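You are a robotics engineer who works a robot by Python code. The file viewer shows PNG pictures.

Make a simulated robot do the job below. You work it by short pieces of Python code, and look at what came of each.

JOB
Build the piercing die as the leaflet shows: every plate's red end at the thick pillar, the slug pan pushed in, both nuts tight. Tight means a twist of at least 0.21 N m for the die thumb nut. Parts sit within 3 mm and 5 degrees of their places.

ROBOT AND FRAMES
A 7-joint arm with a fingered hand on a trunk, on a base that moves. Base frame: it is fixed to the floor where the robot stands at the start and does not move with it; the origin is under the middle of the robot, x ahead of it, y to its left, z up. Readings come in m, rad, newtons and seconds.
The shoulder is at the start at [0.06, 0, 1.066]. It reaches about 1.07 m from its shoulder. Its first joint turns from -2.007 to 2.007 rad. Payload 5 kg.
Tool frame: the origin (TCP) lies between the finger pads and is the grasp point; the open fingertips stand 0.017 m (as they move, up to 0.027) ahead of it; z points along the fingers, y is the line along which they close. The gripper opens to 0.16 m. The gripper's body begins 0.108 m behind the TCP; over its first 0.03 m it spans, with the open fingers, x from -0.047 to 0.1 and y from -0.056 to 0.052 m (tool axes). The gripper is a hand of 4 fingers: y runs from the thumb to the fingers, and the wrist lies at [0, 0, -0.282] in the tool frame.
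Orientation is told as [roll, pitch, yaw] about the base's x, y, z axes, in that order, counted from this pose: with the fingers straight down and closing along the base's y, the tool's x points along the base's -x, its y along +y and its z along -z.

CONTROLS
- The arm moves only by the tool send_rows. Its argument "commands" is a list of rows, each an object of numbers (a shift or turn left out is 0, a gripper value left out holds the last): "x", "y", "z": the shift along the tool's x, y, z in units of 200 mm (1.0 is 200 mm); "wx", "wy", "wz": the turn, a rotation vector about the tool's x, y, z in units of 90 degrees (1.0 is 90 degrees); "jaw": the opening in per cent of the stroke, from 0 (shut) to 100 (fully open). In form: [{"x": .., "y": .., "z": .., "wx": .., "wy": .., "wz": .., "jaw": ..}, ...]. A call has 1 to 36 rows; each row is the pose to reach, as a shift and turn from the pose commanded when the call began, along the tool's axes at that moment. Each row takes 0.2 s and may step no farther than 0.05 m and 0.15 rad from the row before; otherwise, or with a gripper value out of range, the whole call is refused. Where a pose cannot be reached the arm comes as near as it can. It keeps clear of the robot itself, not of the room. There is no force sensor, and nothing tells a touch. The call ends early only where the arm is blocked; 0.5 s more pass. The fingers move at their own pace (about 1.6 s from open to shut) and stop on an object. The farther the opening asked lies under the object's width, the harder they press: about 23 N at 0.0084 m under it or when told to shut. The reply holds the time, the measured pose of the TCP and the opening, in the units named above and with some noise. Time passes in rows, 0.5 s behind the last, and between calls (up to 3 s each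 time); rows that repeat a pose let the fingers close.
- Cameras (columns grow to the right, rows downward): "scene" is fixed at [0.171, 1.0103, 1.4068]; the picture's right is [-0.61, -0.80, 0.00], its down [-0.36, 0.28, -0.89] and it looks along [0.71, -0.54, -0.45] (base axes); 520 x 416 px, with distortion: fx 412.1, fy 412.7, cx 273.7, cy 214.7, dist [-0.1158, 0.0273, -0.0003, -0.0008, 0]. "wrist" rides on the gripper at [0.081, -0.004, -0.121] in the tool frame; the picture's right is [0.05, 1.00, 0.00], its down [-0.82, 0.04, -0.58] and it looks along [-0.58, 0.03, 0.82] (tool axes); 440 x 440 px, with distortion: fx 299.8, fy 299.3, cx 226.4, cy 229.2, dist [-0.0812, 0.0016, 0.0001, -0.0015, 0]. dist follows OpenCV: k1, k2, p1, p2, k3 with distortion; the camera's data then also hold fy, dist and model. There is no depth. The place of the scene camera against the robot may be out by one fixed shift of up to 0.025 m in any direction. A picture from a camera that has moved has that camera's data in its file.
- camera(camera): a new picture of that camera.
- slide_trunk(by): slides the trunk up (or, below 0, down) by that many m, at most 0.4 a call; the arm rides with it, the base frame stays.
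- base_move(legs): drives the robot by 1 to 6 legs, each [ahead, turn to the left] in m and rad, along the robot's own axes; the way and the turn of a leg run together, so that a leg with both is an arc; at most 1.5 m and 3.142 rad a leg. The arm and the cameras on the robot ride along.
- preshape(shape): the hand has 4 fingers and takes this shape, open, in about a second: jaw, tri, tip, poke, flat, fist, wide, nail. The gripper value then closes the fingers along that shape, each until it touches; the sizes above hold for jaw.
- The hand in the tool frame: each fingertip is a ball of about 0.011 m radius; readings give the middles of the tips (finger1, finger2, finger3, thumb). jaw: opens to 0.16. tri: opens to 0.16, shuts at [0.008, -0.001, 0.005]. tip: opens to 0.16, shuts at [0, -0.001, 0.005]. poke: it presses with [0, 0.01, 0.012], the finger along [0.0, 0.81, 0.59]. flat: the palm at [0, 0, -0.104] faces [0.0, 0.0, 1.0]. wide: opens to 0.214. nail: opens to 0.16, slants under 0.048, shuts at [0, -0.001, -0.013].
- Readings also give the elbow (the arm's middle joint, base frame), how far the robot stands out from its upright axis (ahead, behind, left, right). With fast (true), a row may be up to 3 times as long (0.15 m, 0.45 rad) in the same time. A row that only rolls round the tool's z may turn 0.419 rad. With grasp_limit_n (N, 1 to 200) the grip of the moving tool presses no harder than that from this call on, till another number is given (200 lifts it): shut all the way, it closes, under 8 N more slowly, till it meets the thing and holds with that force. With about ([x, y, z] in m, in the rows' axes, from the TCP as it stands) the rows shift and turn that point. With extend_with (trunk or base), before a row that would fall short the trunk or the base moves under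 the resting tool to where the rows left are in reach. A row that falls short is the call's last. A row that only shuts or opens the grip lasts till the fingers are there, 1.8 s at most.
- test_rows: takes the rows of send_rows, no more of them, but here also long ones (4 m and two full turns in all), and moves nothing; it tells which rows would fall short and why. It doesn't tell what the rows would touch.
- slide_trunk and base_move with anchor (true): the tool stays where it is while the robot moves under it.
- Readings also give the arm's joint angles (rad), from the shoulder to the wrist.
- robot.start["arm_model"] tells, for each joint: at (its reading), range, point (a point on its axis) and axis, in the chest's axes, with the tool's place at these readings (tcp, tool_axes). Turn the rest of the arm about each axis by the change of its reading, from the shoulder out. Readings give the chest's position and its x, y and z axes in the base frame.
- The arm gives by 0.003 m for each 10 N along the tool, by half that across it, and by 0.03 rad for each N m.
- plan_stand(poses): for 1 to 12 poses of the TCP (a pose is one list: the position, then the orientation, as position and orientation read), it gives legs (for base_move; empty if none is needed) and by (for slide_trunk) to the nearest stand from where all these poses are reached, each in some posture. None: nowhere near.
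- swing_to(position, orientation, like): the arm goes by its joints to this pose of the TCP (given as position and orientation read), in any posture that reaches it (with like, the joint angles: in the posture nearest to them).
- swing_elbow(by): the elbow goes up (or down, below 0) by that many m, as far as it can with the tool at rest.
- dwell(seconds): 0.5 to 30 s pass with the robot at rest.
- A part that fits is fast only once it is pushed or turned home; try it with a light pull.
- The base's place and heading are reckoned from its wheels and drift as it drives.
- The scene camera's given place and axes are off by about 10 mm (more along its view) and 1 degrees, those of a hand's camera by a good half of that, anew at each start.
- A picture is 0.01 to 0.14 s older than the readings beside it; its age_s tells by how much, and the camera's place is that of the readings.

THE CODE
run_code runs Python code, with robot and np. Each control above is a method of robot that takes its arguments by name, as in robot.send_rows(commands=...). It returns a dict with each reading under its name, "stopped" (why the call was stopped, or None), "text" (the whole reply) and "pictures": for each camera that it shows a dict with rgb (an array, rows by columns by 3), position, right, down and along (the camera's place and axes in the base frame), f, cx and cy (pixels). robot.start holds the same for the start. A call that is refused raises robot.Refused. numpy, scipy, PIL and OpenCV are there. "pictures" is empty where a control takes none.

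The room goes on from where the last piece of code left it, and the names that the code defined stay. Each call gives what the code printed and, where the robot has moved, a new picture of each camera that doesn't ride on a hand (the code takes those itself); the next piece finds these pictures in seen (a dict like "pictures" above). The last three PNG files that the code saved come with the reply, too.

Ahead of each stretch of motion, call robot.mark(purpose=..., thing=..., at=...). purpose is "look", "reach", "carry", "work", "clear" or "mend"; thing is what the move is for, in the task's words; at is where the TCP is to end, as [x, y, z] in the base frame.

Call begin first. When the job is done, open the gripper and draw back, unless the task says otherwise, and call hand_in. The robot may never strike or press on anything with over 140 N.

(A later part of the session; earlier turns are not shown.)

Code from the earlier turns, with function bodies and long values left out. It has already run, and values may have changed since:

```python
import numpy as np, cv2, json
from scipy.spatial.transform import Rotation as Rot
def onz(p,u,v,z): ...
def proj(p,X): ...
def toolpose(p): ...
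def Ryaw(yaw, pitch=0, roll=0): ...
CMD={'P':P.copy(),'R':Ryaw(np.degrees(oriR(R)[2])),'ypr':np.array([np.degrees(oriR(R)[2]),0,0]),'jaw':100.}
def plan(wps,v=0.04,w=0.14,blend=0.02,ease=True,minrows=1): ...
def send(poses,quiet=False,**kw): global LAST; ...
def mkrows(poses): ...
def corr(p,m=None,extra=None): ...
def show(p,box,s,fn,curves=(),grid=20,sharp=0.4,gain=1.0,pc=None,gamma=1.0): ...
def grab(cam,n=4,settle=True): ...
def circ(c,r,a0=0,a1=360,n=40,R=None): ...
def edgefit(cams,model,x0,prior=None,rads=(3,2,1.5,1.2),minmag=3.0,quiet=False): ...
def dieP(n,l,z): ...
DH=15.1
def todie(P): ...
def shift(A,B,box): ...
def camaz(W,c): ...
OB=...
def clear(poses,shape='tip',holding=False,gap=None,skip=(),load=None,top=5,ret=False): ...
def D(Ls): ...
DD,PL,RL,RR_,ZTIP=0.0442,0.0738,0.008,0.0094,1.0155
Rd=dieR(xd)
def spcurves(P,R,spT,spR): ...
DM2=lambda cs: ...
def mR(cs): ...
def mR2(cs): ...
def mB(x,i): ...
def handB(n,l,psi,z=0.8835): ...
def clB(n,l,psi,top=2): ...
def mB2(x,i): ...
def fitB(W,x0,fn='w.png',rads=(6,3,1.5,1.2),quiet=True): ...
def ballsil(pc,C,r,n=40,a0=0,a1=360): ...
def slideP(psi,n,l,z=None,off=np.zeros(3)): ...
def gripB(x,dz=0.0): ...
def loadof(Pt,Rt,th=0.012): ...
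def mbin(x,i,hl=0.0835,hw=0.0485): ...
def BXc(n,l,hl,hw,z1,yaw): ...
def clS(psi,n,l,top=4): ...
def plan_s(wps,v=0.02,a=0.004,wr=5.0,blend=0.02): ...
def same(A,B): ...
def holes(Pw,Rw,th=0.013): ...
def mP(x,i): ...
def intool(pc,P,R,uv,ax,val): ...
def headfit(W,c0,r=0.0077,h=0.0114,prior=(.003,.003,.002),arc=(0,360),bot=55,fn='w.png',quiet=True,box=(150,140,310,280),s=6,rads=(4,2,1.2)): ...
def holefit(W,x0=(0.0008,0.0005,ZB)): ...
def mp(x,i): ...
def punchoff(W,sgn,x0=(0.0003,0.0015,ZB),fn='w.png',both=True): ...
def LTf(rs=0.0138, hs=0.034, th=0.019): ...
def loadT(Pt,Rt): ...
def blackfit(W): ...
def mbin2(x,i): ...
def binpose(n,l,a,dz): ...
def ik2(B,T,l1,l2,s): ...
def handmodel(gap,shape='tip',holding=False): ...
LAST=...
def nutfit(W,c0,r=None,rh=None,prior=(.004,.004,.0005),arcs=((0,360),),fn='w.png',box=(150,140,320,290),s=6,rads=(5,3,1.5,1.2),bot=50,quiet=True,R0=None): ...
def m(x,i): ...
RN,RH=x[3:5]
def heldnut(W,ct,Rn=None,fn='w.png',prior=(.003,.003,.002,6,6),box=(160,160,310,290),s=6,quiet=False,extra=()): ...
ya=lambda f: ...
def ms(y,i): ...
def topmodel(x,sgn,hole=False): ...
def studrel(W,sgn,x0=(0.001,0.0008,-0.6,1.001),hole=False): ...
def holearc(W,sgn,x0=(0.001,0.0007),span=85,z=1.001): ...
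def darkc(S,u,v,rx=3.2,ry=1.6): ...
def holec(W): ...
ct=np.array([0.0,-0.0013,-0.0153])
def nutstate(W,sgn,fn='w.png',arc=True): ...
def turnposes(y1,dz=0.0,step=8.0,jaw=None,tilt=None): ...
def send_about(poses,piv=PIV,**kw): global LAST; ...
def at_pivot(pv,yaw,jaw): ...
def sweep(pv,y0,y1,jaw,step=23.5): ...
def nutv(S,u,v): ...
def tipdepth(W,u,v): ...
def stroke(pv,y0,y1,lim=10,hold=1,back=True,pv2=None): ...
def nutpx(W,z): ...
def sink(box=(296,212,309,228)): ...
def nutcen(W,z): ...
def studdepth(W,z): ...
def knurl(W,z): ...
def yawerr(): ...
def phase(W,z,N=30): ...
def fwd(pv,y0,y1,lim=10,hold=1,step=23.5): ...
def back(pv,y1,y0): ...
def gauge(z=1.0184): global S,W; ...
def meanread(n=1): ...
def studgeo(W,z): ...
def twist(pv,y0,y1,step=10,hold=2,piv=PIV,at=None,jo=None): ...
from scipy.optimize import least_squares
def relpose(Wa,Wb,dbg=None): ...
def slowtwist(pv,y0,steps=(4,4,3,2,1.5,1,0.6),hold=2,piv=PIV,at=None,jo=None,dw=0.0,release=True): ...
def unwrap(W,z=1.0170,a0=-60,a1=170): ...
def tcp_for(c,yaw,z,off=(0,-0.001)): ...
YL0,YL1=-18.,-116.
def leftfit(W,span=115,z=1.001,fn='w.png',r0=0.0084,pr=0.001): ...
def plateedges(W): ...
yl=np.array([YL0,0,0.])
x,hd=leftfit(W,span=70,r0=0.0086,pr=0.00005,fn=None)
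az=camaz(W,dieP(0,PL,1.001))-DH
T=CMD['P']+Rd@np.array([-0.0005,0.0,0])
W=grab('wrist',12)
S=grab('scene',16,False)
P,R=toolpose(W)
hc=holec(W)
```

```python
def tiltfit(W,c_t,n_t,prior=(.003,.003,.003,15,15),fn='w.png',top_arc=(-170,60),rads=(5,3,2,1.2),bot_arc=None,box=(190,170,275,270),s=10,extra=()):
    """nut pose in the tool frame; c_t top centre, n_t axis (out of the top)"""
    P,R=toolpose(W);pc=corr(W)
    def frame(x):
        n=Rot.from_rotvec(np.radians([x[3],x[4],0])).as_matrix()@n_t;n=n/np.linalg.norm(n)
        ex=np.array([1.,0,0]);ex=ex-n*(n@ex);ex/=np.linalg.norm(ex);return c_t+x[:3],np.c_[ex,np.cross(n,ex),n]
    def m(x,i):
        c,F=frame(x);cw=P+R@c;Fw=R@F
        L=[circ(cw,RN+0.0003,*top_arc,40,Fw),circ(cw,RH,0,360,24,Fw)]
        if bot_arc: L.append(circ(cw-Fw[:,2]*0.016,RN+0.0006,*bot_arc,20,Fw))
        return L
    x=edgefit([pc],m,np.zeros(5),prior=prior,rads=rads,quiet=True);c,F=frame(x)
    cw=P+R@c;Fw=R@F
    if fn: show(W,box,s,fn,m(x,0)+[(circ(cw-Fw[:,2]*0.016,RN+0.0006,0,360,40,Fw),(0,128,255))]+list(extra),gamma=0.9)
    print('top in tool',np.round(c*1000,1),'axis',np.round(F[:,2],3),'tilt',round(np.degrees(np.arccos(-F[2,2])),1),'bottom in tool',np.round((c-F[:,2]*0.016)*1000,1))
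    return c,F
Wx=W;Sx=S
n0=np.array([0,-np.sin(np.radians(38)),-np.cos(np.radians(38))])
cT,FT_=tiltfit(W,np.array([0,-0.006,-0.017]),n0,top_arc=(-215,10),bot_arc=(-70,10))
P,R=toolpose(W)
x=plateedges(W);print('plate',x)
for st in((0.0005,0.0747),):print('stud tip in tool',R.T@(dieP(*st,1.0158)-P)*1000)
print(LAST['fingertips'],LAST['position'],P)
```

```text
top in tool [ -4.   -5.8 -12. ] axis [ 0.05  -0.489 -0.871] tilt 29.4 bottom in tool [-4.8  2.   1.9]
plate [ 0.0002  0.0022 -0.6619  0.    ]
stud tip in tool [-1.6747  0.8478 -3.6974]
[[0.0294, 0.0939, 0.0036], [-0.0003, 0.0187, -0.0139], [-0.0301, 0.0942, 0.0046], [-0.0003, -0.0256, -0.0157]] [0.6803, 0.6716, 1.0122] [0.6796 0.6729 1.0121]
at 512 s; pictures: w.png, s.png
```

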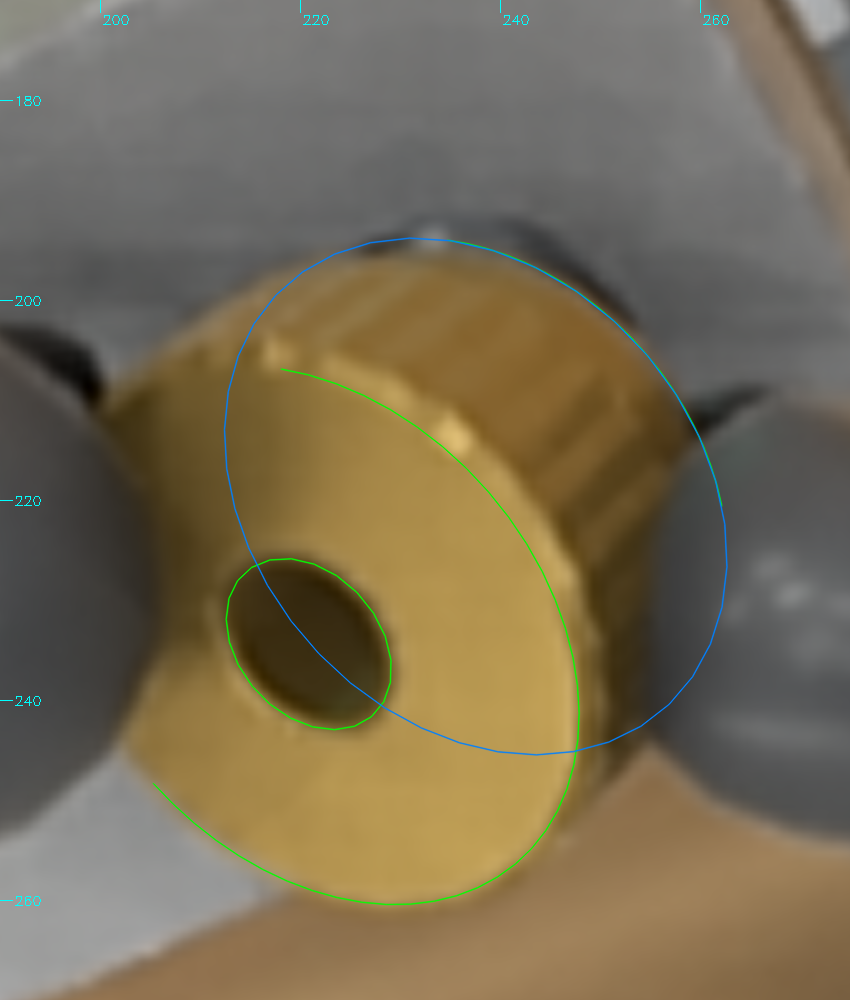

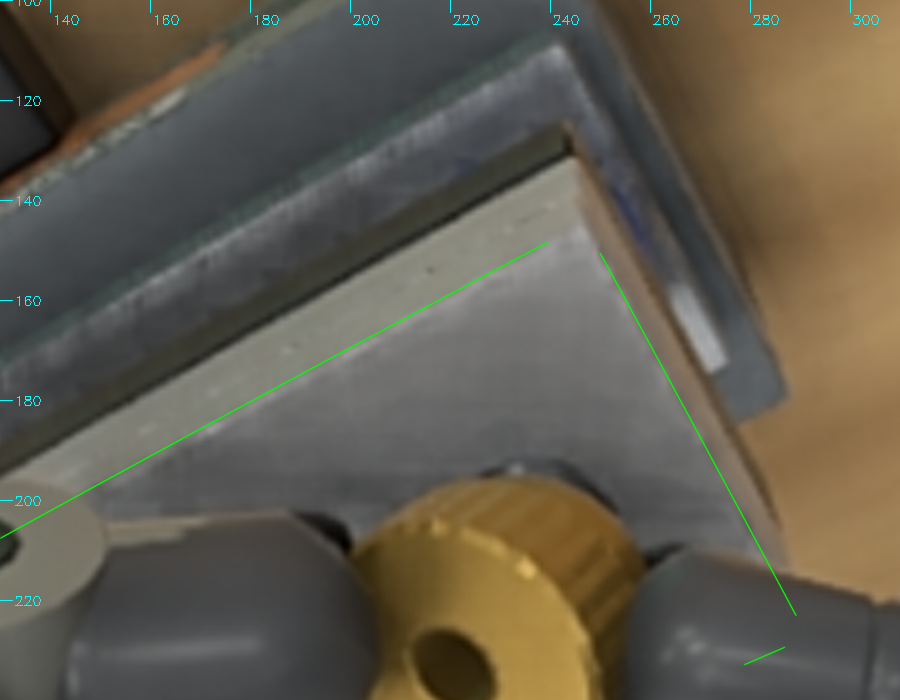

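```python
B=CMD['P'].copy();ey=CMD['R'][:,1]
robot.mark(purpose='mend',thing='second thumb nut',at=[float(B[0]),float(B[1]),1.013])
def at(z,dy): return np.r_[(B+ey*dy)[:2],z]
send([(at(1.0085,0),yl,0.),(at(1.0112,0.0003),yl,0.),(at(1.0122,0.0006),yl,0.),(at(1.0128,0.0012),yl,28.),(at(1.013,0.0018),yl,28.)])
W=grab('wrist',12);S=grab('scene',16,False)
show(W,(180,160,290,275),8,'w.png');show(S,(225,215,285,275),14,'s2.png')
```

```text
t 513.6 cmd [0.6809 0.6753 1.013 ] [-18.   0.   0.] | err mm [ 1.6 -0.9  1.6] rot mrad [-0.3 -0.3  1.4] gap 0.0471
   q [0.08, 0.473, 0.916, 1.426, -0.895, 1.71, -0.693] tips [[0.0301, 0.1251, -0.0151], [0.0005, 0.0333, -0.012], [-0.0297, 0.1248, -0.0151], [-0.0005, -0.0349, -0.0144]] read-cam [0.2 0.9 0.2]
at 514 s; pictures: scene, w.png, s2.png
```

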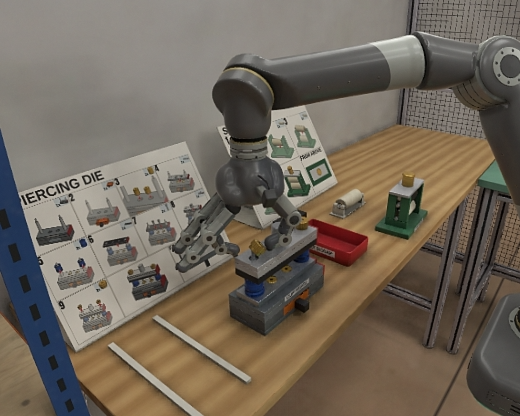

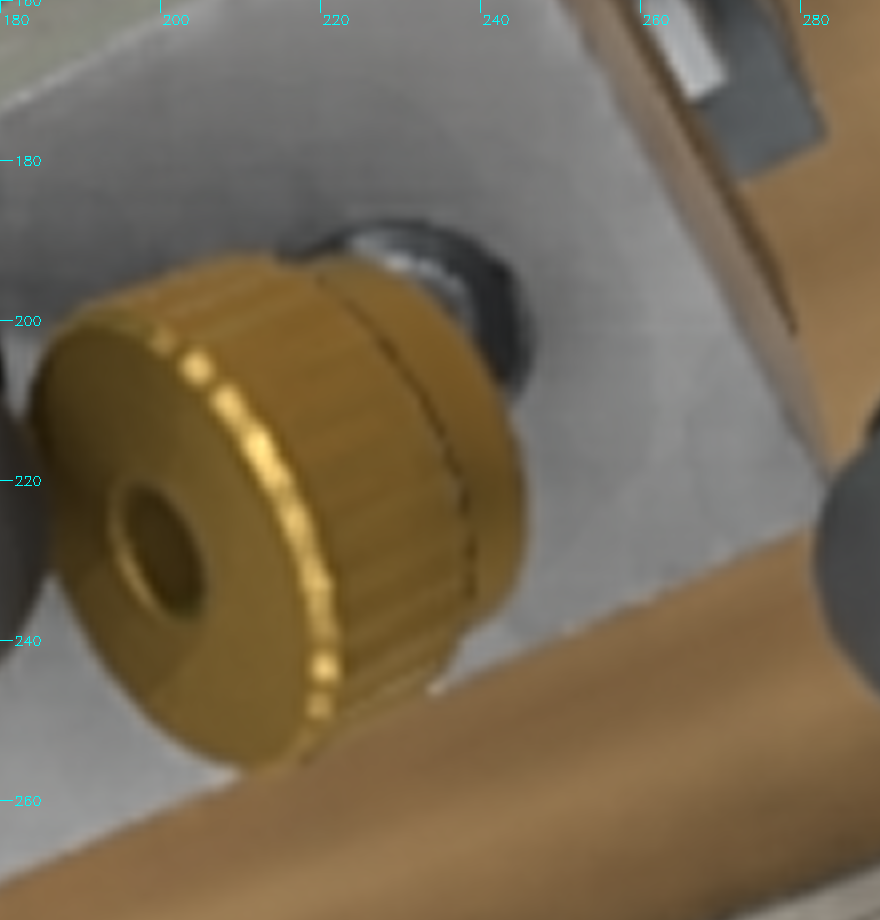

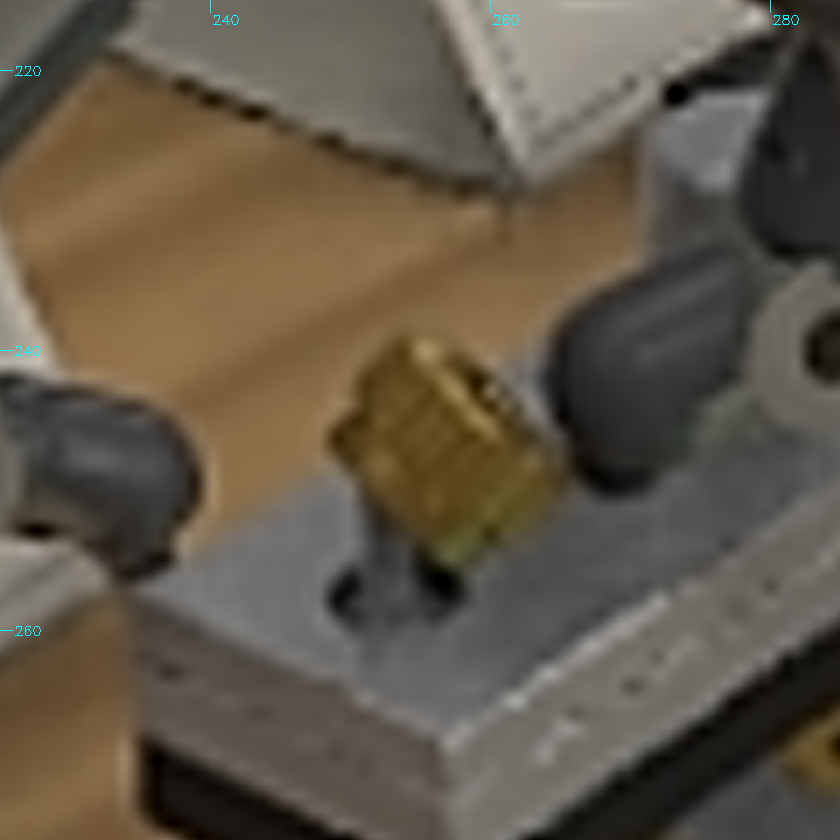

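```python
Wx=W;Sx=S
P,R=toolpose(W);pc=corr(W)
def nutcurves(cw,Fw,hk=0.0115,hb=0.016,rb=0.012):
    return dict(top=circ(cw,RN,0,360,48,Fw),hole=circ(cw,RH,0,360,24,Fw),k0=circ(cw-Fw[:,2]*0.0007,RN+0.0007,0,360,48,Fw),k1=circ(cw-Fw[:,2]*hk,RN+0.0007,0,360,48,Fw),boss=circ(cw-Fw[:,2]*hb,rb,0,360,48,Fw))
n0=np.array([0,-np.sin(np.radians(52)),-np.cos(np.radians(52))])
# start from the ray through the hole
def start(u,v,z): return R.T@(onz(pc,u,v,z)-P)
for z in(1.018,1.021,1.024):
    c0=start(200.3,229,z);print(z,c0)
cT,FT_=tiltfit(W,start(200.3,229,1.021),n0,prior=(.002,.002,.002,10,10),top_arc=(-200,40),fn=None,rads=(3,2,1.5,1.2))
cv_=nutcurves(P+R@cT,R@FT_)
show(W,(170,170,270,270),9,'w.png',[cv_['top'],cv_['hole'],(cv_['k1'],(0,128,255)),(cv_['boss'],(255,0,255))],gamma=0.85)
print('top',todie(P+R@cT),'axis die',(R@FT_[:,2])@Rd)
show(S,(238,230,275,267),24,'s2.png',[cv_['top'],cv_['hole'],(cv_['k1'],(0,128,255)),(cv_['boss'],(255,0,255))]+D([np.array([[0.0003,0.075,z] for z in(1.001,1.016)]),circ([0.0003,0.075,1.001],0.0086)]),gamma=0.85)
print({k:(np.round(todie(v[np.argmin(v[:,2])]),4)) for k,v in cv_.items()})
```

```text
1.018 [-0.0075 -0.0162 -0.0034]
1.021 [-0.0054 -0.016  -0.0064]
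1.024 [-0.0033 -0.0157 -0.0094]
top in tool [ -3.2 -16.2  -9.4] axis [-0.033 -0.729 -0.683] tilt 46.9 bottom in tool [-2.7 -4.5  1.6]
top [-0.0043  0.0603  1.024 ] axis die [-0.37   -0.6294  0.6834]
{'top': array([-0.0092,  0.0521,  1.0137]), 'hole': array([-0.0058,  0.0576,  1.0207]), 'k0': array([-0.0091,  0.0521,  1.0128]), 'k1': array([-0.0051,  0.0589,  1.0054]), 'boss': array([-0.0025,  0.0633,  1.0043])}
at 514 s; pictures: w.png, s2.png
```

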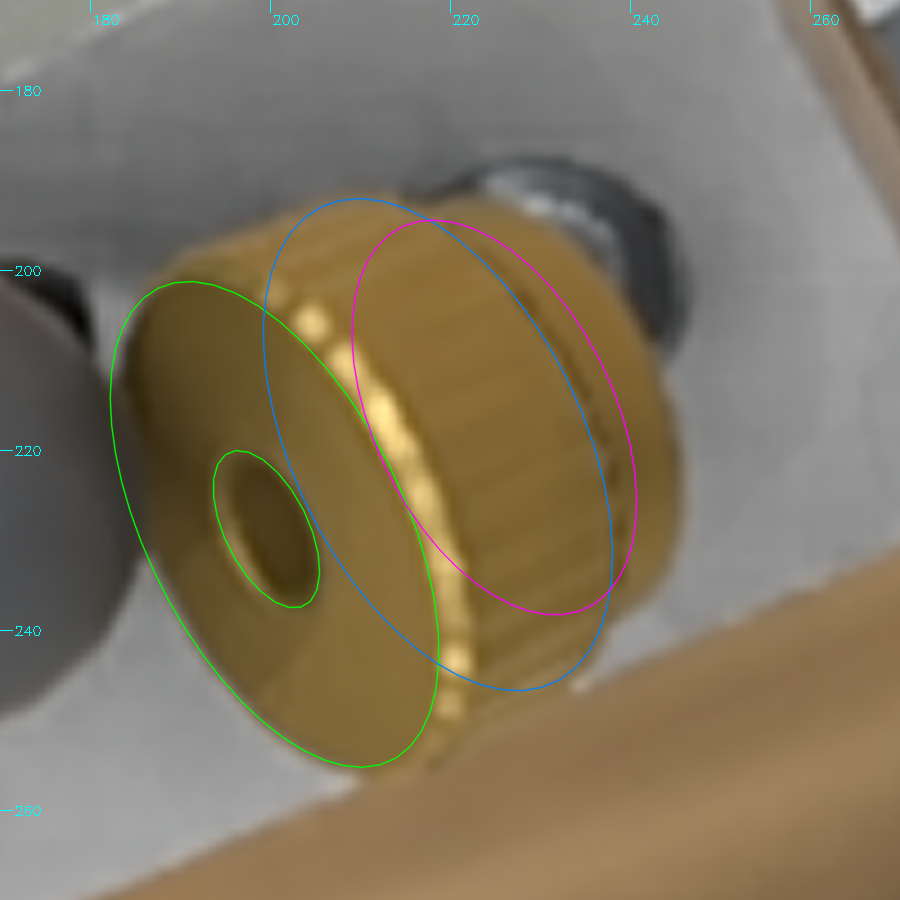

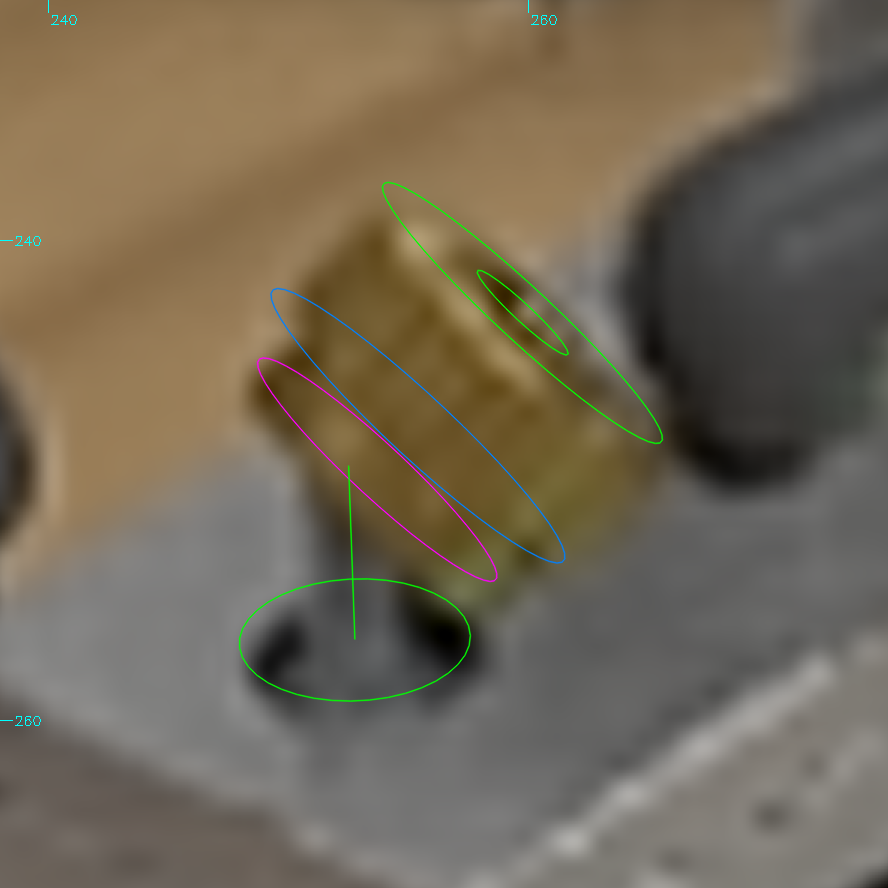

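```python
def pix_fit(W,feats,x0,prior):
    pc=corr(W)
    def mk(x):
        n=np.array([np.sin(np.radians(x[3]))*np.cos(np.radians(x[4])),np.sin(np.radians(x[3]))*np.sin(np.radians(x[4])),np.cos(np.radians(x[3]))]);n=Rd@n
        ex=np.cross([0,0,1],n);ex/=np.linalg.norm(ex);F=np.c_[ex,np.cross(n,ex),n];cw=dieP(*x[:3])
        return cw,F,dict(top=circ(cw,RN,0,360,240,F),hole=circ(cw,RH,0,360,120,F),k0=circ(cw-n*0.0007,RN+0.0007,0,360,240,F),k1=circ(cw-n*x[5],RN+0.0007,0,360,240,F),boss=circ(cw-n*x[6],x[7],0,360,240,F))
    def f(x):
        cw,F,c=mk(x);r=[]
        for k,pts in feats.items():
            uv=proj(pc,c[k]);a,b=uv[:-1],uv[1:]
            for p in pts:
                t=np.clip(((p-a)*(b-a)).sum(1)/((b-a)**2).sum(1),0,1);r.append(np.hypot(*(a+(b-a)*t[:,None]-p).T).min()/0.4)
        return np.r_[r,(x-x0)/prior]
    s=least_squares(f,x0,x_scale=prior,diff_step=None);return s.x,mk(s.x),np.sqrt(np.mean(s.fun[:-8]**2))
q=lambda L:np.array(L,float)/9+170
feats=dict(top=q([(128,372),(150,305),(185,281),(230,290),(300,345),(370,430),(415,540),(438,650),(425,735),(370,768),(300,745),(220,680),(160,580)]),
           hole=q([(240,452),(218,490),(232,550),(290,607),(319,580),(300,500)]),
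           k1=q([(470,232),(528,290),(580,370),(612,460),(622,540),(605,635),(570,682)]),
           boss=q([(470,203),(540,228),(610,290),(665,380),(684,470),(672,560),(635,607)]))
x0=np.array([-0.004,0.060,1.023,47,-120,0.012,0.017,0.012]);pr=np.array([.004,.004,.004,10,10,.003,.004,.003])
xn,(cw,Fw,cv_),rms=pix_fit(W,feats,x0,pr);print(xn,rms)
print({k:(np.round(todie(v[np.argmin(v[:,2])]),4)) for k,v in cv_.items()},'bottom centre',todie(cw-Fw[:,2]*xn[6]))
show(W,(170,170,270,270),9,'w.png',[cv_['top'],cv_['hole'],(cv_['k1'],(0,128,255)),(cv_['boss'],(255,0,255))]+D([circ([0.0003,0.0755,1.001],0.0086)]),gamma=0.85)
```

```text
[  -0.0035    0.0599    1.0229   48.2326 -121.5689    0.0125    0.0188    0.0127] 0.7975559732088267
{'top': array([-0.0085,  0.052 ,  1.0124]), 'hole': array([-0.0051,  0.0574,  1.0195]), 'k0': array([-0.0084,  0.0521,  1.0114]), 'k1': array([-0.0038,  0.0596,  1.0036]), 'boss': array([-0.0006,  0.0647,  1.0009])} bottom centre [0.0039 0.0719 1.0104]
at 514 s; pictures: w.png
```

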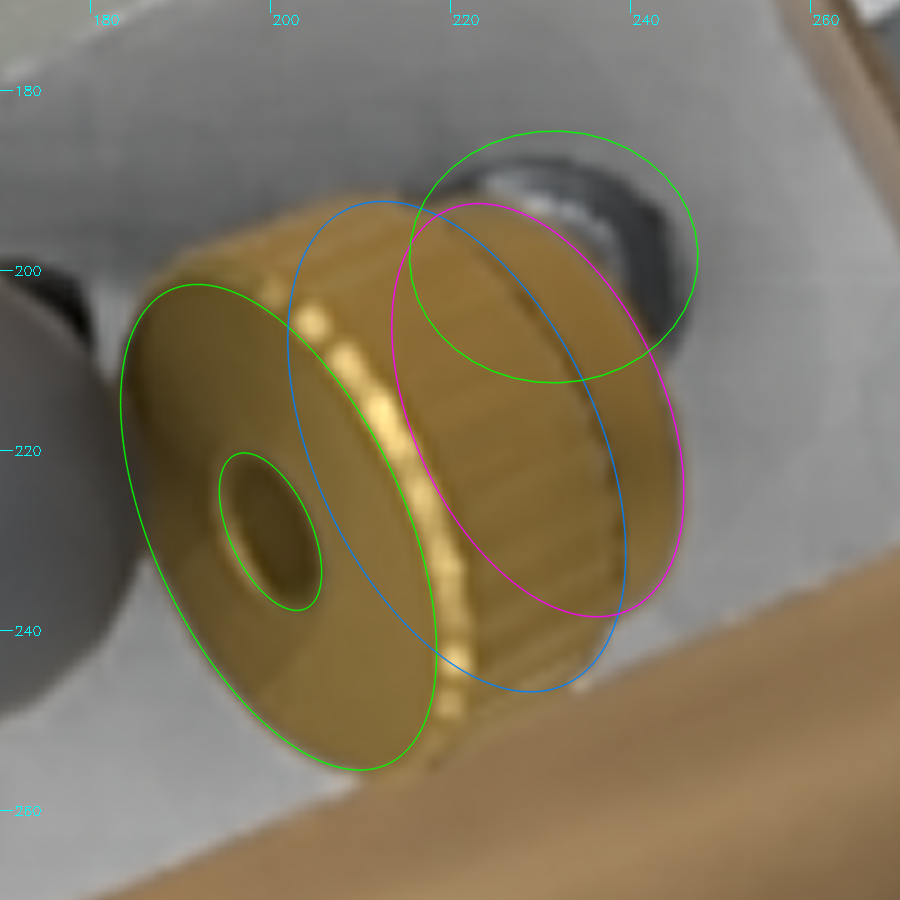

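```python
send([(CMD['P']+[0,0,0.002],yl,28.),(CMD['P']+[0,0,0.005],yl,28.)])
W=grab('wrist',12);S=grab('scene',16,False)
print('nut shift in scene',shift(Sx,S,(247,238,263,257)))
show(W,(170,165,280,275),8,'w.png',[cv_['top'],(cv_['boss'],(255,0,255))]);show(S,(225,215,285,275),14,'s2.png')
nW=Fw[:,2];CH=cw-nW*0.00625;print('head centre',todie(CH),'az',np.degrees(np.arctan2(nW[1],nW[0])))
for pt in(-48,-24,24,48): print(pt,np.round(-Ryaw(-106.5,pt,0)[:,2],3),np.round(nW,3))
```

```text
t 514.5 cmd [0.6809 0.6753 1.018 ] [-18.   0.   0.] | err mm [ 1.8 -2.  -0.2] rot mrad [-1.9 -0.6  0.5] gap 0.0436
   q [0.079, 0.469, 0.915, 1.419, -0.897, 1.723, -0.703] tips [[0.0302, 0.1243, -0.0145], [0.0005, 0.0333, -0.012], [-0.0297, 0.1248, -0.0151], [-0.0005, -0.0349, -0.0144]] read-cam [-0.1  0.5  0.9]
nut shift in scene (array([-0.02, -0.02]), 0.994)
head centre [-0.001   0.0639  1.0187] az -106.46885015287155
-48 [-0.211 -0.713  0.669] [-0.211 -0.715  0.666]
-24 [-0.116 -0.39   0.914] [-0.211 -0.715  0.666]
24 [0.116 0.39  0.914] [-0.211 -0.715  0.666]
48 [0.211 0.713 0.669] [-0.211 -0.715  0.666]
at 514 s; pictures: scene, w.png, s2.png
```

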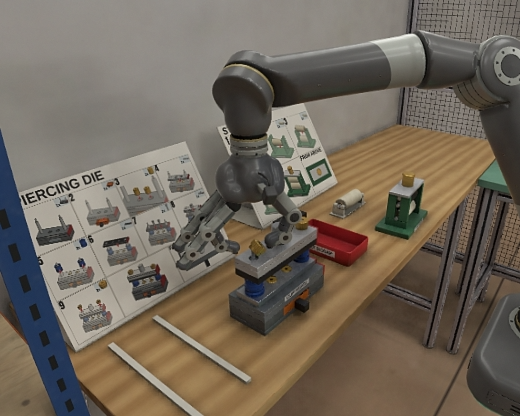

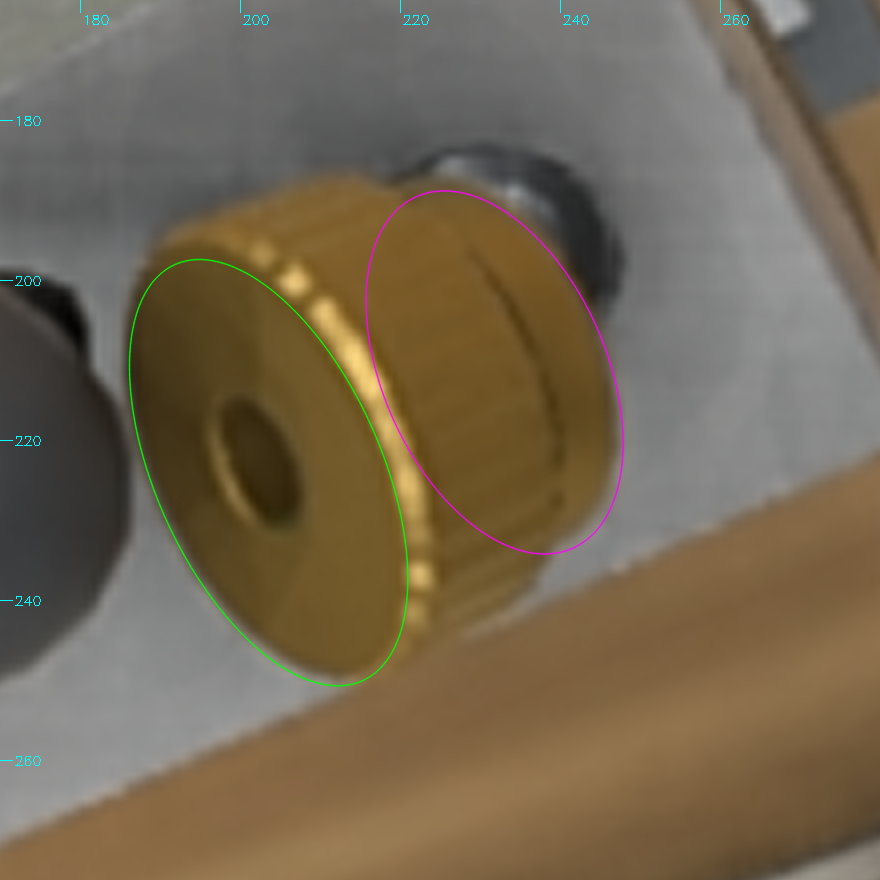

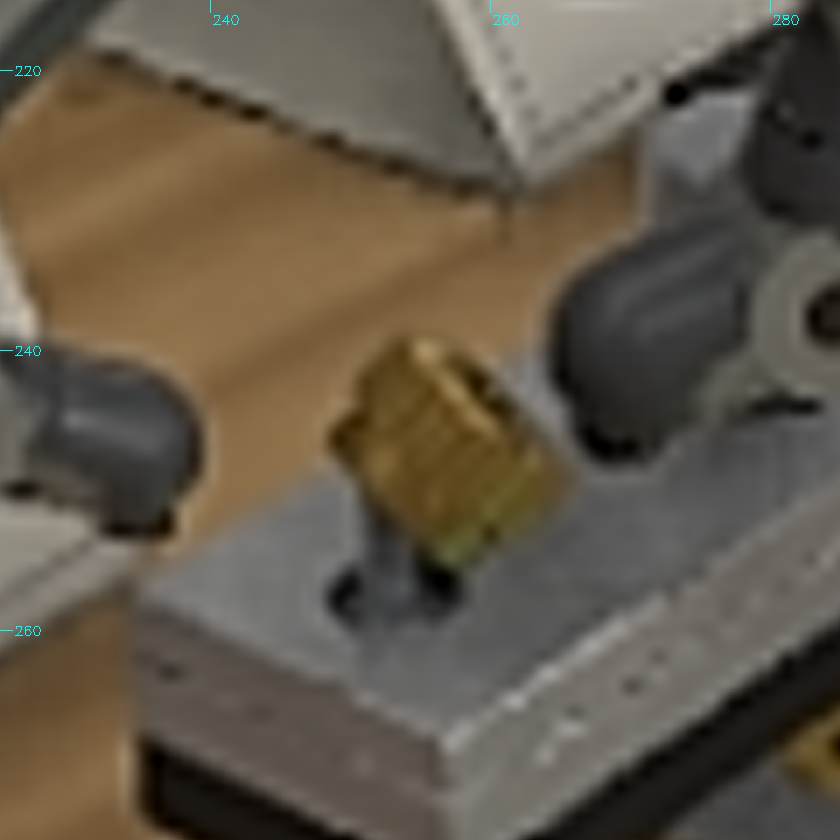

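```python
PAD=np.array([0,-0.0013,-0.013]);YN=-106.5
def padpose(C,pitch,jaw,yaw=None):
    y=np.array([YN if yaw is None else yaw,pitch,0.]);return (C-Ryaw(*y)@PAD,y,float(jaw))
for pt in(0,-15,-24,-35,-42,-48):
    p=padpose(CH,pt,26)
    o=clear([p],'nail',skip=('nut2','pilL','punchL','punchR'),ret=True,top=3);o2=clear([p],'nail',holding=True,gap=0.023,skip=('nut2','pilL','punchL','punchR'),ret=True,top=3)
    R_=Ryaw(*p[1]);nl=min((p[0]+R_@np.array([sx*0.008,0,0]))[2] for sx in(-1,1))-1.001
    print(pt,[(n,round(v[0]*1000),v[1]) for n,v in o],[(n,round(v[0]*1000),v[1]) for n,v in o2],'nail over plate',round(nl*1000,1))
    rows=mkrows([p]);print('   ',robot.test_rows(commands=rows)['text'].split('\n')[0])
for pt in(13,24):
    p=padpose(dieP(0.001,0.075,1.0185),pt,26)
    print(pt,[(n,round(v[0]*1000),v[1]) for n,v in clear([p],'nail',holding=True,gap=0.023,skip=('nut2','pilL','punchL','punchR'),ret=True,top=3)],robot.test_rows(commands=mkrows([p]))['text'].split('\n')[0])
```

```text
0 [('top', 6, 'f2'), ('shank', 28, 'f2'), ('black', 29, 'f2')] [('top', 6, 'f2'), ('shank', 25, 'f3c'), ('black', 29, 'f2')] nail over plate 4.7
    every row is in reach
-15 [('top', 6, 'thumb'), ('shank', 27, 'f2'), ('black', 29, 'thumb')] [('top', 6, 'thumb'), ('shank', 19, 'f3c'), ('black', 29, 'thumb')] nail over plate 3.1
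    every row is in reach
-24 [('top', 6, 'thumb'), ('shank', 22, 'f3'), ('black', 29, 'thumb')] [('top', 6, 'thumb'), ('shank', 14, 'f3c'), ('black', 29, 'thumb')] nail over plate 2.6
    every row is in reach
-35 [('top', 6, 'thumb'), ('shank', 14, 'f3'), ('black', 29, 'thumb')] [('top', 6, 'thumb'), ('shank', 8, 'f3c'), ('black', 29, 'thumb')] nail over plate 2.5
    every row is in reach
-42 [('top', 6, 'thumb'), ('shank', 10, 'f3'), ('black', 29, 'thumb')] [('shank', 4, 'f3c'), ('top', 6, 'thumb'), ('black', 28, 'thumb')] nail over plate 2.7
    every row is in reach
-48 [('top', 6, 'thumb'), ('shank', 7, 'f3'), ('nut1', 28, 'f3')] [('shank', 2, 'f3c'), ('top', 6, 'thumb'), ('black', 27, 'f3c')] nail over plate 3.1
    every row is in reach
13 [('top', 6, 'thumb'), ('black', 28, 'thumb'), ('shank', 33, 'f3c')] every row is in reach
24 [('top', 6, 'thumb'), ('black', 28, 'thumb'), ('shank', 36, 'f3c')] every row is in reach
at 514 s; pictures: scene
```

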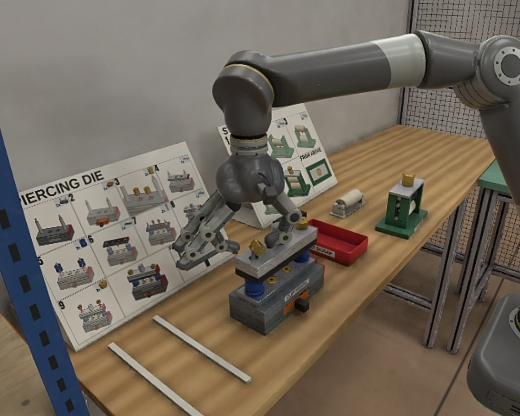

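```python
PT0=-28.
Rg=Ryaw(YN,PT0,0)
hov=padpose(CH+np.array([0,0,0.020])-Rg[:,2]*0.004,PT0,28)
P0=CMD['P'].copy()
wps=[(P0+[0,-0.002,0.022],[-24,0],28),(P0+[0,-0.004,0.030],[-60,-8],28),(hov[0]+[0,0,0.012],[-98,-24],28),(hov[0],[YN,PT0],28)]
ps=plan(wps,v=0.02,w=0.14,blend=0.01)
OB['nut2']=('c',todie(CH)+[0,0.002,-0.001],0.017,0.017)
clear(ps,'nail',skip=('pilL','punchL','punchR'),top=4)
print([(k,round(clear([p],'nail',skip=[n for n in OB if n!='nut2'],ret=True)[0][1][0]*1000)) for k,p in enumerate(ps)])
print(robot.test_rows(commands=mkrows(ps))['text'])
```

```text
clear: [('nut2', 0, 'thumb', 0), ('shank', 18, 'thumb', 0), ('top', 29, 'thumb', 0), ('black', 52, 'thumb', 0)] rows 13
[(0, 0), (1, 9), (2, 12), (3, 15), (4, 16), (5, 17), (6, 17), (7, 17), (8, 16), (9, 14), (10, 12), (11, 7), (12, 5)]
every row is in reach
fingertips at the last pose, as now bent (base frame): [[0.811, 0.649, 1.059], [0.717, 0.651, 1.042], [0.797, 0.598, 1.03], [0.651, 0.669, 1.044]]
at 514 s; pictures: scene
```

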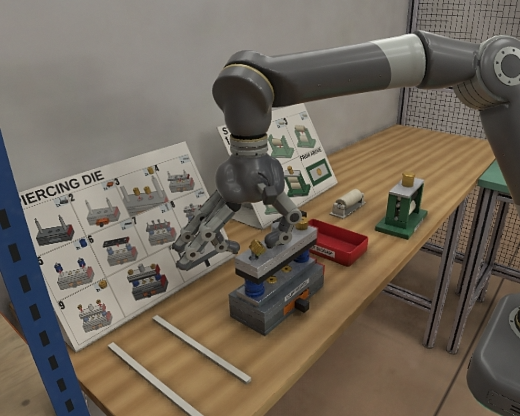

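```python
robot.mark(purpose='mend',thing='second thumb nut',at=[float(v) for v in padpose(CH,PT0,28)[0]])
send(ps,grasp_limit_n=8)
W=grab('wrist',12);S=grab('scene',16,False)
print('nut shift in scene',shift(Sx,S,(247,238,263,257)))
show(W,(170,140,300,270),7,'w.png',[cv_['top'],cv_['hole'],(cv_['k1'],(0,128,255)),(cv_['boss'],(255,0,255))]+D([circ([0.0018,0.0745,1.001],0.0086)]));show(S,(205,185,315,295),8,'s2.png')
show(W,(170,140,300,270),7,'w2.png')
```

```text
t 517.6 cmd [0.6852 0.6661 1.0308] [-106.5  -28.     0. ] | err mm [ 0.8 -0.8 -0.8] rot mrad [ 1.8  2.4 -0.4] gap 0.0436
   q [0.363, 0.07, 0.799, 1.85, 0.035, 0.998, 0.545] tips [[0.0297, 0.1246, -0.0153], [0.0005, 0.0333, -0.012], [-0.0297, 0.1248, -0.0151], [-0.0005, -0.0349, -0.0144]] read-cam [ 0.8 -1.   2.7]
nut shift in scene (array([ 0.21, -0.45]), 0.8)
at 518 s; pictures: scene, w.png, s2.png, w2.png
```

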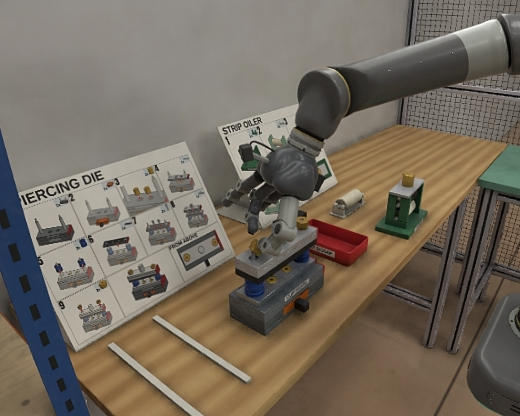

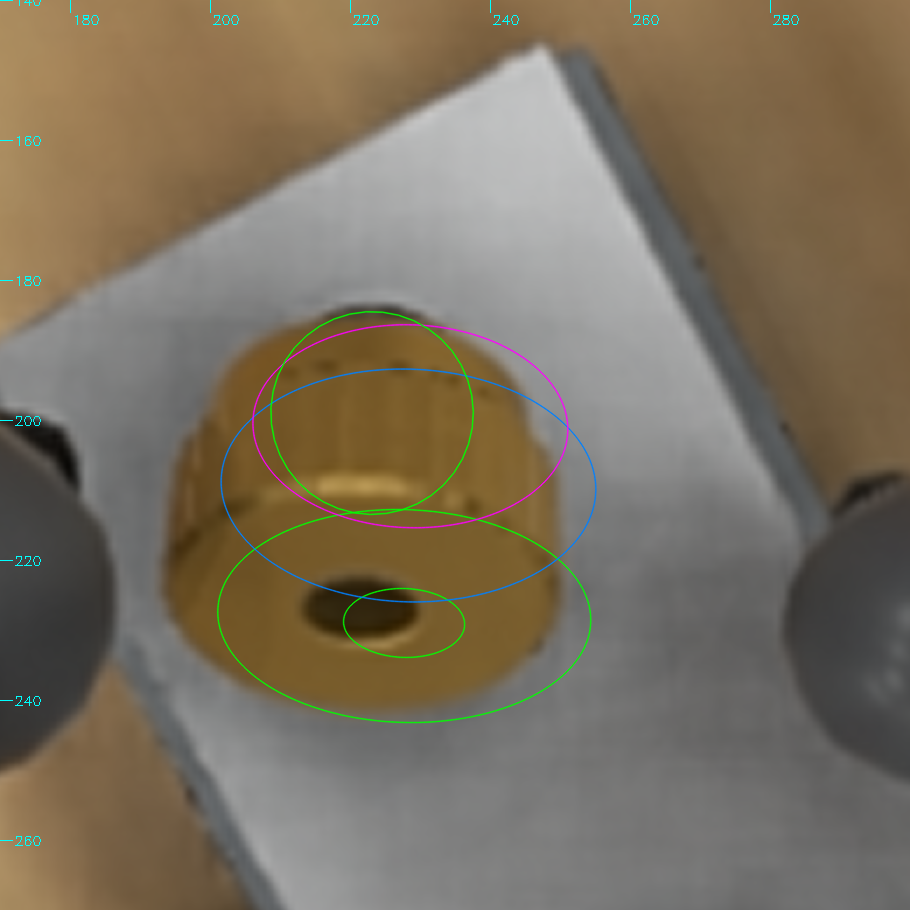

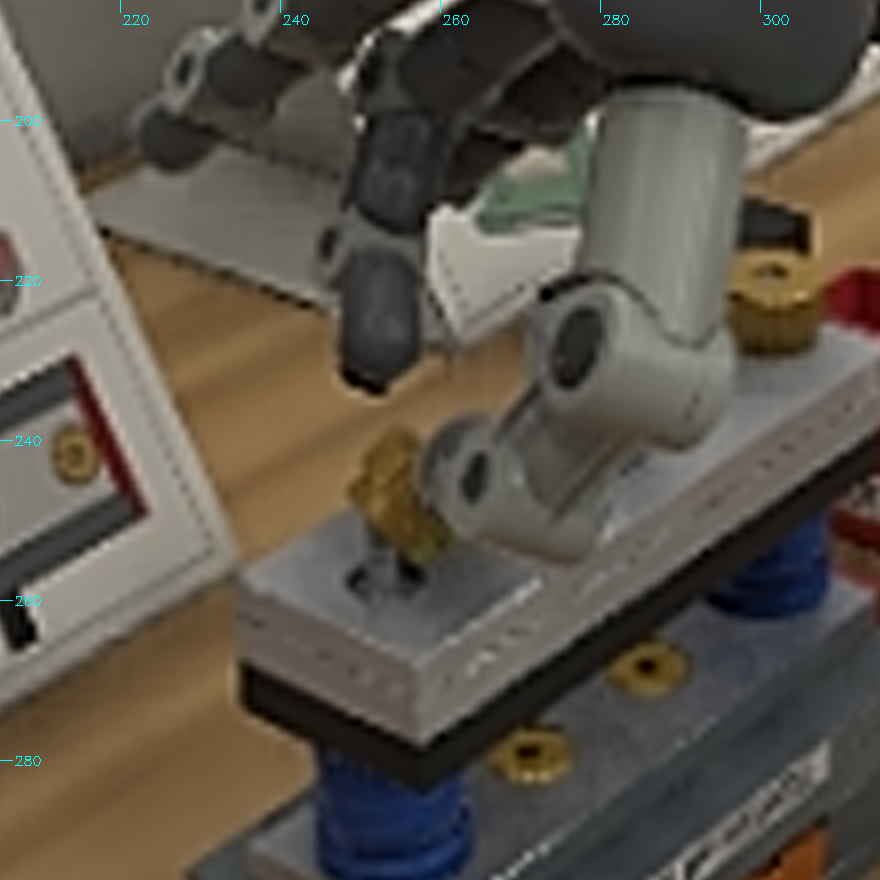

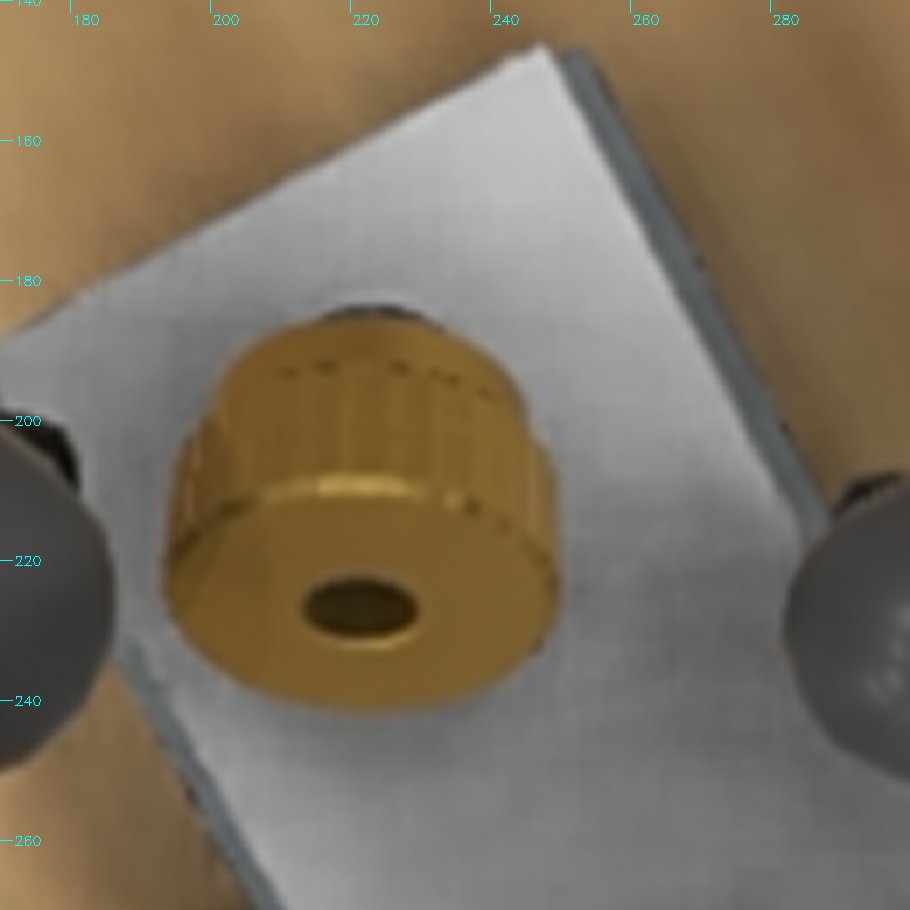

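```python
Wy=W
def nutmodel(x):
    n=Rd@np.array([np.sin(np.radians(x[3]))*np.cos(np.radians(x[4])),np.sin(np.radians(x[3]))*np.sin(np.radians(x[4])),np.cos(np.radians(x[3]))])
    ex=np.cross([0,0,1],n);ex=ex/np.linalg.norm(ex) if np.linalg.norm(ex)>1e-9 else np.array([1.,0,0]);F=np.c_[ex,np.cross(n,ex),n];cw=dieP(*x[:3]);k=x[8]
    return cw,F,dict(top=circ(cw,RN*k,0,360,240,F),hole=circ(cw,RH*k,0,360,120,F),k0=circ(cw-n*0.0007,(RN+0.0007)*k,0,360,240,F),k1=circ(cw-n*x[5],(RN+0.0007)*k,0,360,240,F),boss=circ(cw-n*x[6],x[7],0,360,240,F))
def dist(uv,pts):
    a,b=uv[:-1],uv[1:];r=[]
    for p in pts:
        t=np.clip(((p-a)*(b-a)).sum(1)/((b-a)**2).sum(1),0,1);r.append(np.hypot(*(a+(b-a)*t[:,None]-p).T).min())
    return r
q2=lambda L:np.array(L,float)/7+[170,140]
PLATE=dict(ph=D([circ([0,PL,1.001],0.0086,n=120)])[0],far=D([np.linspace([0.0274,0,1.001],[0.0274,0.0938,1.001],30)])[0],near=D([np.linspace([-0.0274,0,1.001],[-0.0274,0.0938,1.001],30)])[0],end=D([np.linspace([-0.0274,0.0938,1.001],[0.0274,0.0938,1.001],30)])[0])
f1=dict(feats);f1['ph']=q([(440,197),(480,168),(540,156),(610,175),(670,230),(692,300),(678,360)])
f2=dict(top=q2([(170,590),(200,545),(260,510),(360,495),(460,515),(530,560),(552,600),(520,665),(440,706),(360,712),(270,698),(200,660)]),hole=q2([(303,607),(325,586),(360,578),(400,588),(418,610),(395,632),(360,638),(320,628)]),
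  k1=q2([(192,435),(285,374),(360,364),(440,377),(492,394),(545,455)]),boss=q2([(213,395),(245,345),(310,320),(370,316),(440,329),(500,365),(525,405)]),ph=q2([(325,315),(372,303),(425,318)]),
  end=q2([(10,335),(200,233),(400,122),(535,48)]),far=q2([(555,70),(660,275),(790,510)]),near=q2([(150,655),(220,785),(285,905)]))
def joint(views,x0,pr):
    def f(x):
        cw,F,c=nutmodel(x);c.update(PLATE);r=[]
        for i,(Wk,ft) in enumerate(views):
            off=x[9+3*i:12+3*i]
            for k,pts in ft.items(): r+=[d/0.5 for d in dist(proj(corr(Wk),c[k]+off),pts)]
        r.append((min(c['boss'][:,2].min(),c['k1'][:,2].min())-1.001)/0.0003)
        return np.r_[r,(x-x0)/pr]
    s=least_squares(f,x0,x_scale=pr);return s.x,np.sqrt(np.mean(s.fun[:-len(x0)]**2))
x0=np.r_[-0.006,0.061,1.023,48,-120,0.0122,0.0183,0.0124,1,np.zeros(6)];pr=np.r_[.004,.004,.004,10,10,.002,.002,.002,0.04,[.0015]*6]
xj,rms=joint([(Wx,f1),(Wy,f2)],x0,pr);print(np.round(xj,4),rms)
cw,Fw,cv_=nutmodel(xj);off=xj[12:15];nW=Fw[:,2];CH=cw-nW*xj[5]/2
print('head centre',todie(CH),'bottom centre',todie(cw-nW*xj[6]),'az',np.degrees(np.arctan2(nW[1],nW[0])),'off',off)
P,R=toolpose(Wy);print('head centre in tool',R.T@(CH+off-P)*1000,'axis in tool',R.T@nW)
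show(Wy,(170,140,300,270),7,'w.png',[c+off for c in(cv_['top'],cv_['hole'],cv_['k1'],cv_['boss'],*PLATE.values())])
show(Wx,(170,170,270,270),9,'w2.png',[c+xj[9:12] for c in(cv_['top'],cv_['hole'],cv_['k1'],cv_['boss'],*PLATE.values())])
```

```text
[  -0.0071    0.0609    1.0245   48.02   -120.9358    0.0119    0.0184    0.0126    0.9863    0.0015    0.0009    0.0016    0.0011    0.0017   -0.0008] 1.4011756412601282
head centre [-0.0049  0.0647  1.0205] bottom centre [-0.0001  0.0726  1.0122] az -105.83575740574904 off [ 0.0011  0.0017 -0.0008]
head centre in tool [-7.5837 -5.3685  7.6681] axis in tool [-0.3413  0.007  -0.9399]
at 518 s; pictures: w.png, w2.png
```

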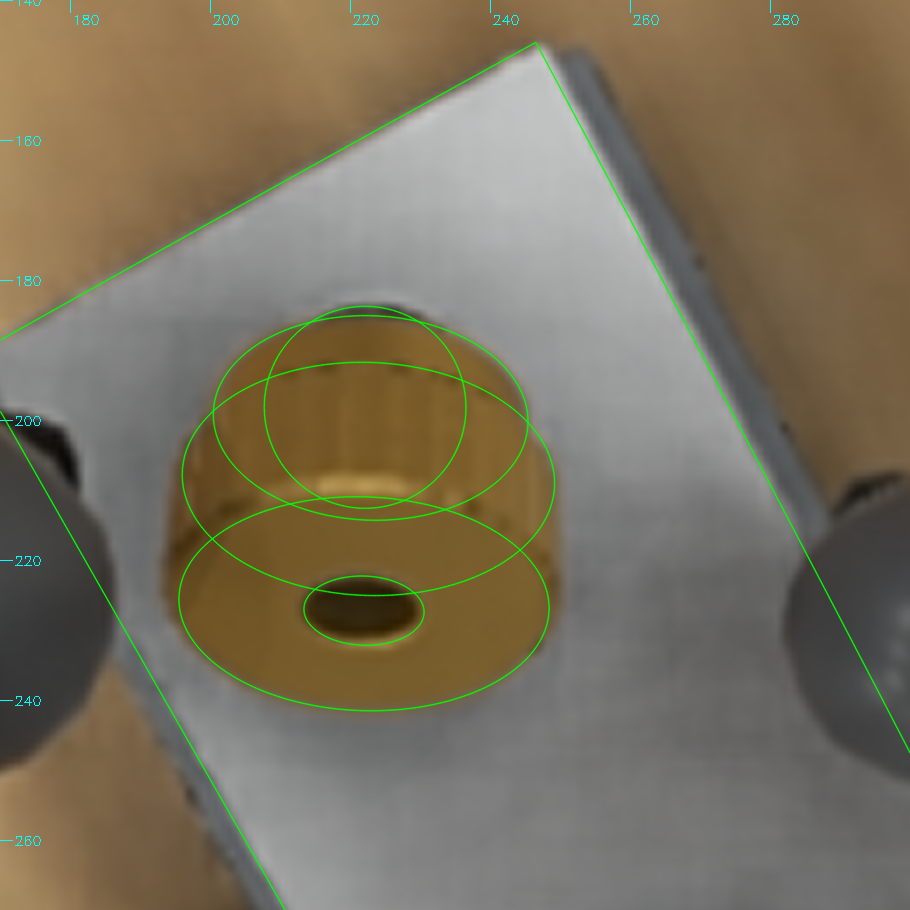

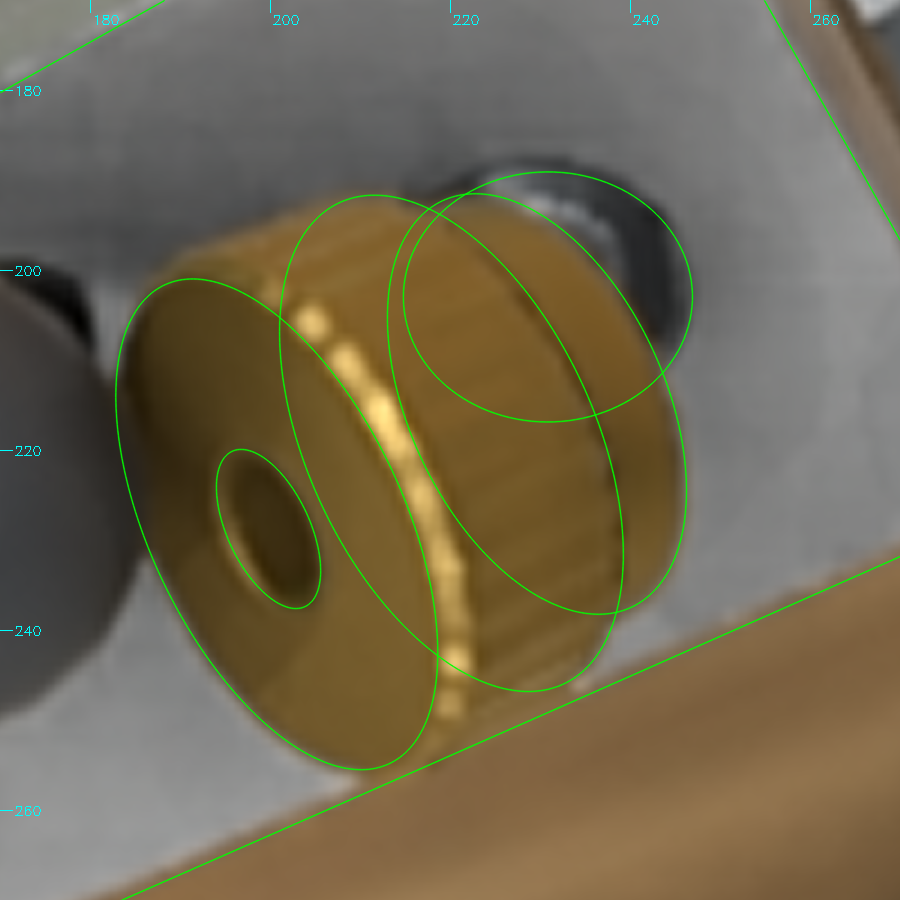

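```python
yn=np.array([YN,PT0,0.]);P0=CMD['P'].copy()
d=CMD['R']@np.array([-0.007,-0.0041,0.0198]);dl=CMD['R']@np.array([0,-0.0041,0])
send(plan_s([(P0+dl*0.8+(d-dl)*0.3,yn,28),(P0+d,yn,26)],v=0.007,a=0.003,blend=0.003))
W=grab('wrist',12);S=grab('scene',16,False)
P,R=toolpose(W);print('head centre in tool (model)',R.T@(CH+off-P)*1000)
show(W,(170,160,300,290),7,'w.png',[c+off for c in(cv_['top'],cv_['hole'],cv_['boss'],PLATE['ph'],PLATE['far'],PLATE['end'])]+[((P+R@PAD)[None],(255,0,0))]);show(S,(215,205,305,295),10,'s2.png')
show(W,(170,160,300,290),7,'w2.png')
```

```text
t 518.9 cmd [0.6822 0.6702 1.01  ] [-106.5  -28.     0. ] | err mm [-1.  -1.1 -0.6] rot mrad [2.3 4.2 1.6] gap 0.042
   q [0.347, 0.087, 0.803, 1.89, 0.045, 0.932, 0.569] tips [[0.0297, 0.1246, -0.0153], [0.0, 0.0317, -0.0123], [-0.0297, 0.1248, -0.0151], [0.0003, -0.034, -0.0142]] read-cam [ 1.7 -0.6  0.8]
head centre in tool (model) [  0.1461   0.2448 -11.5794]
at 519 s; pictures: scene, w.png, s2.png, w2.png
```

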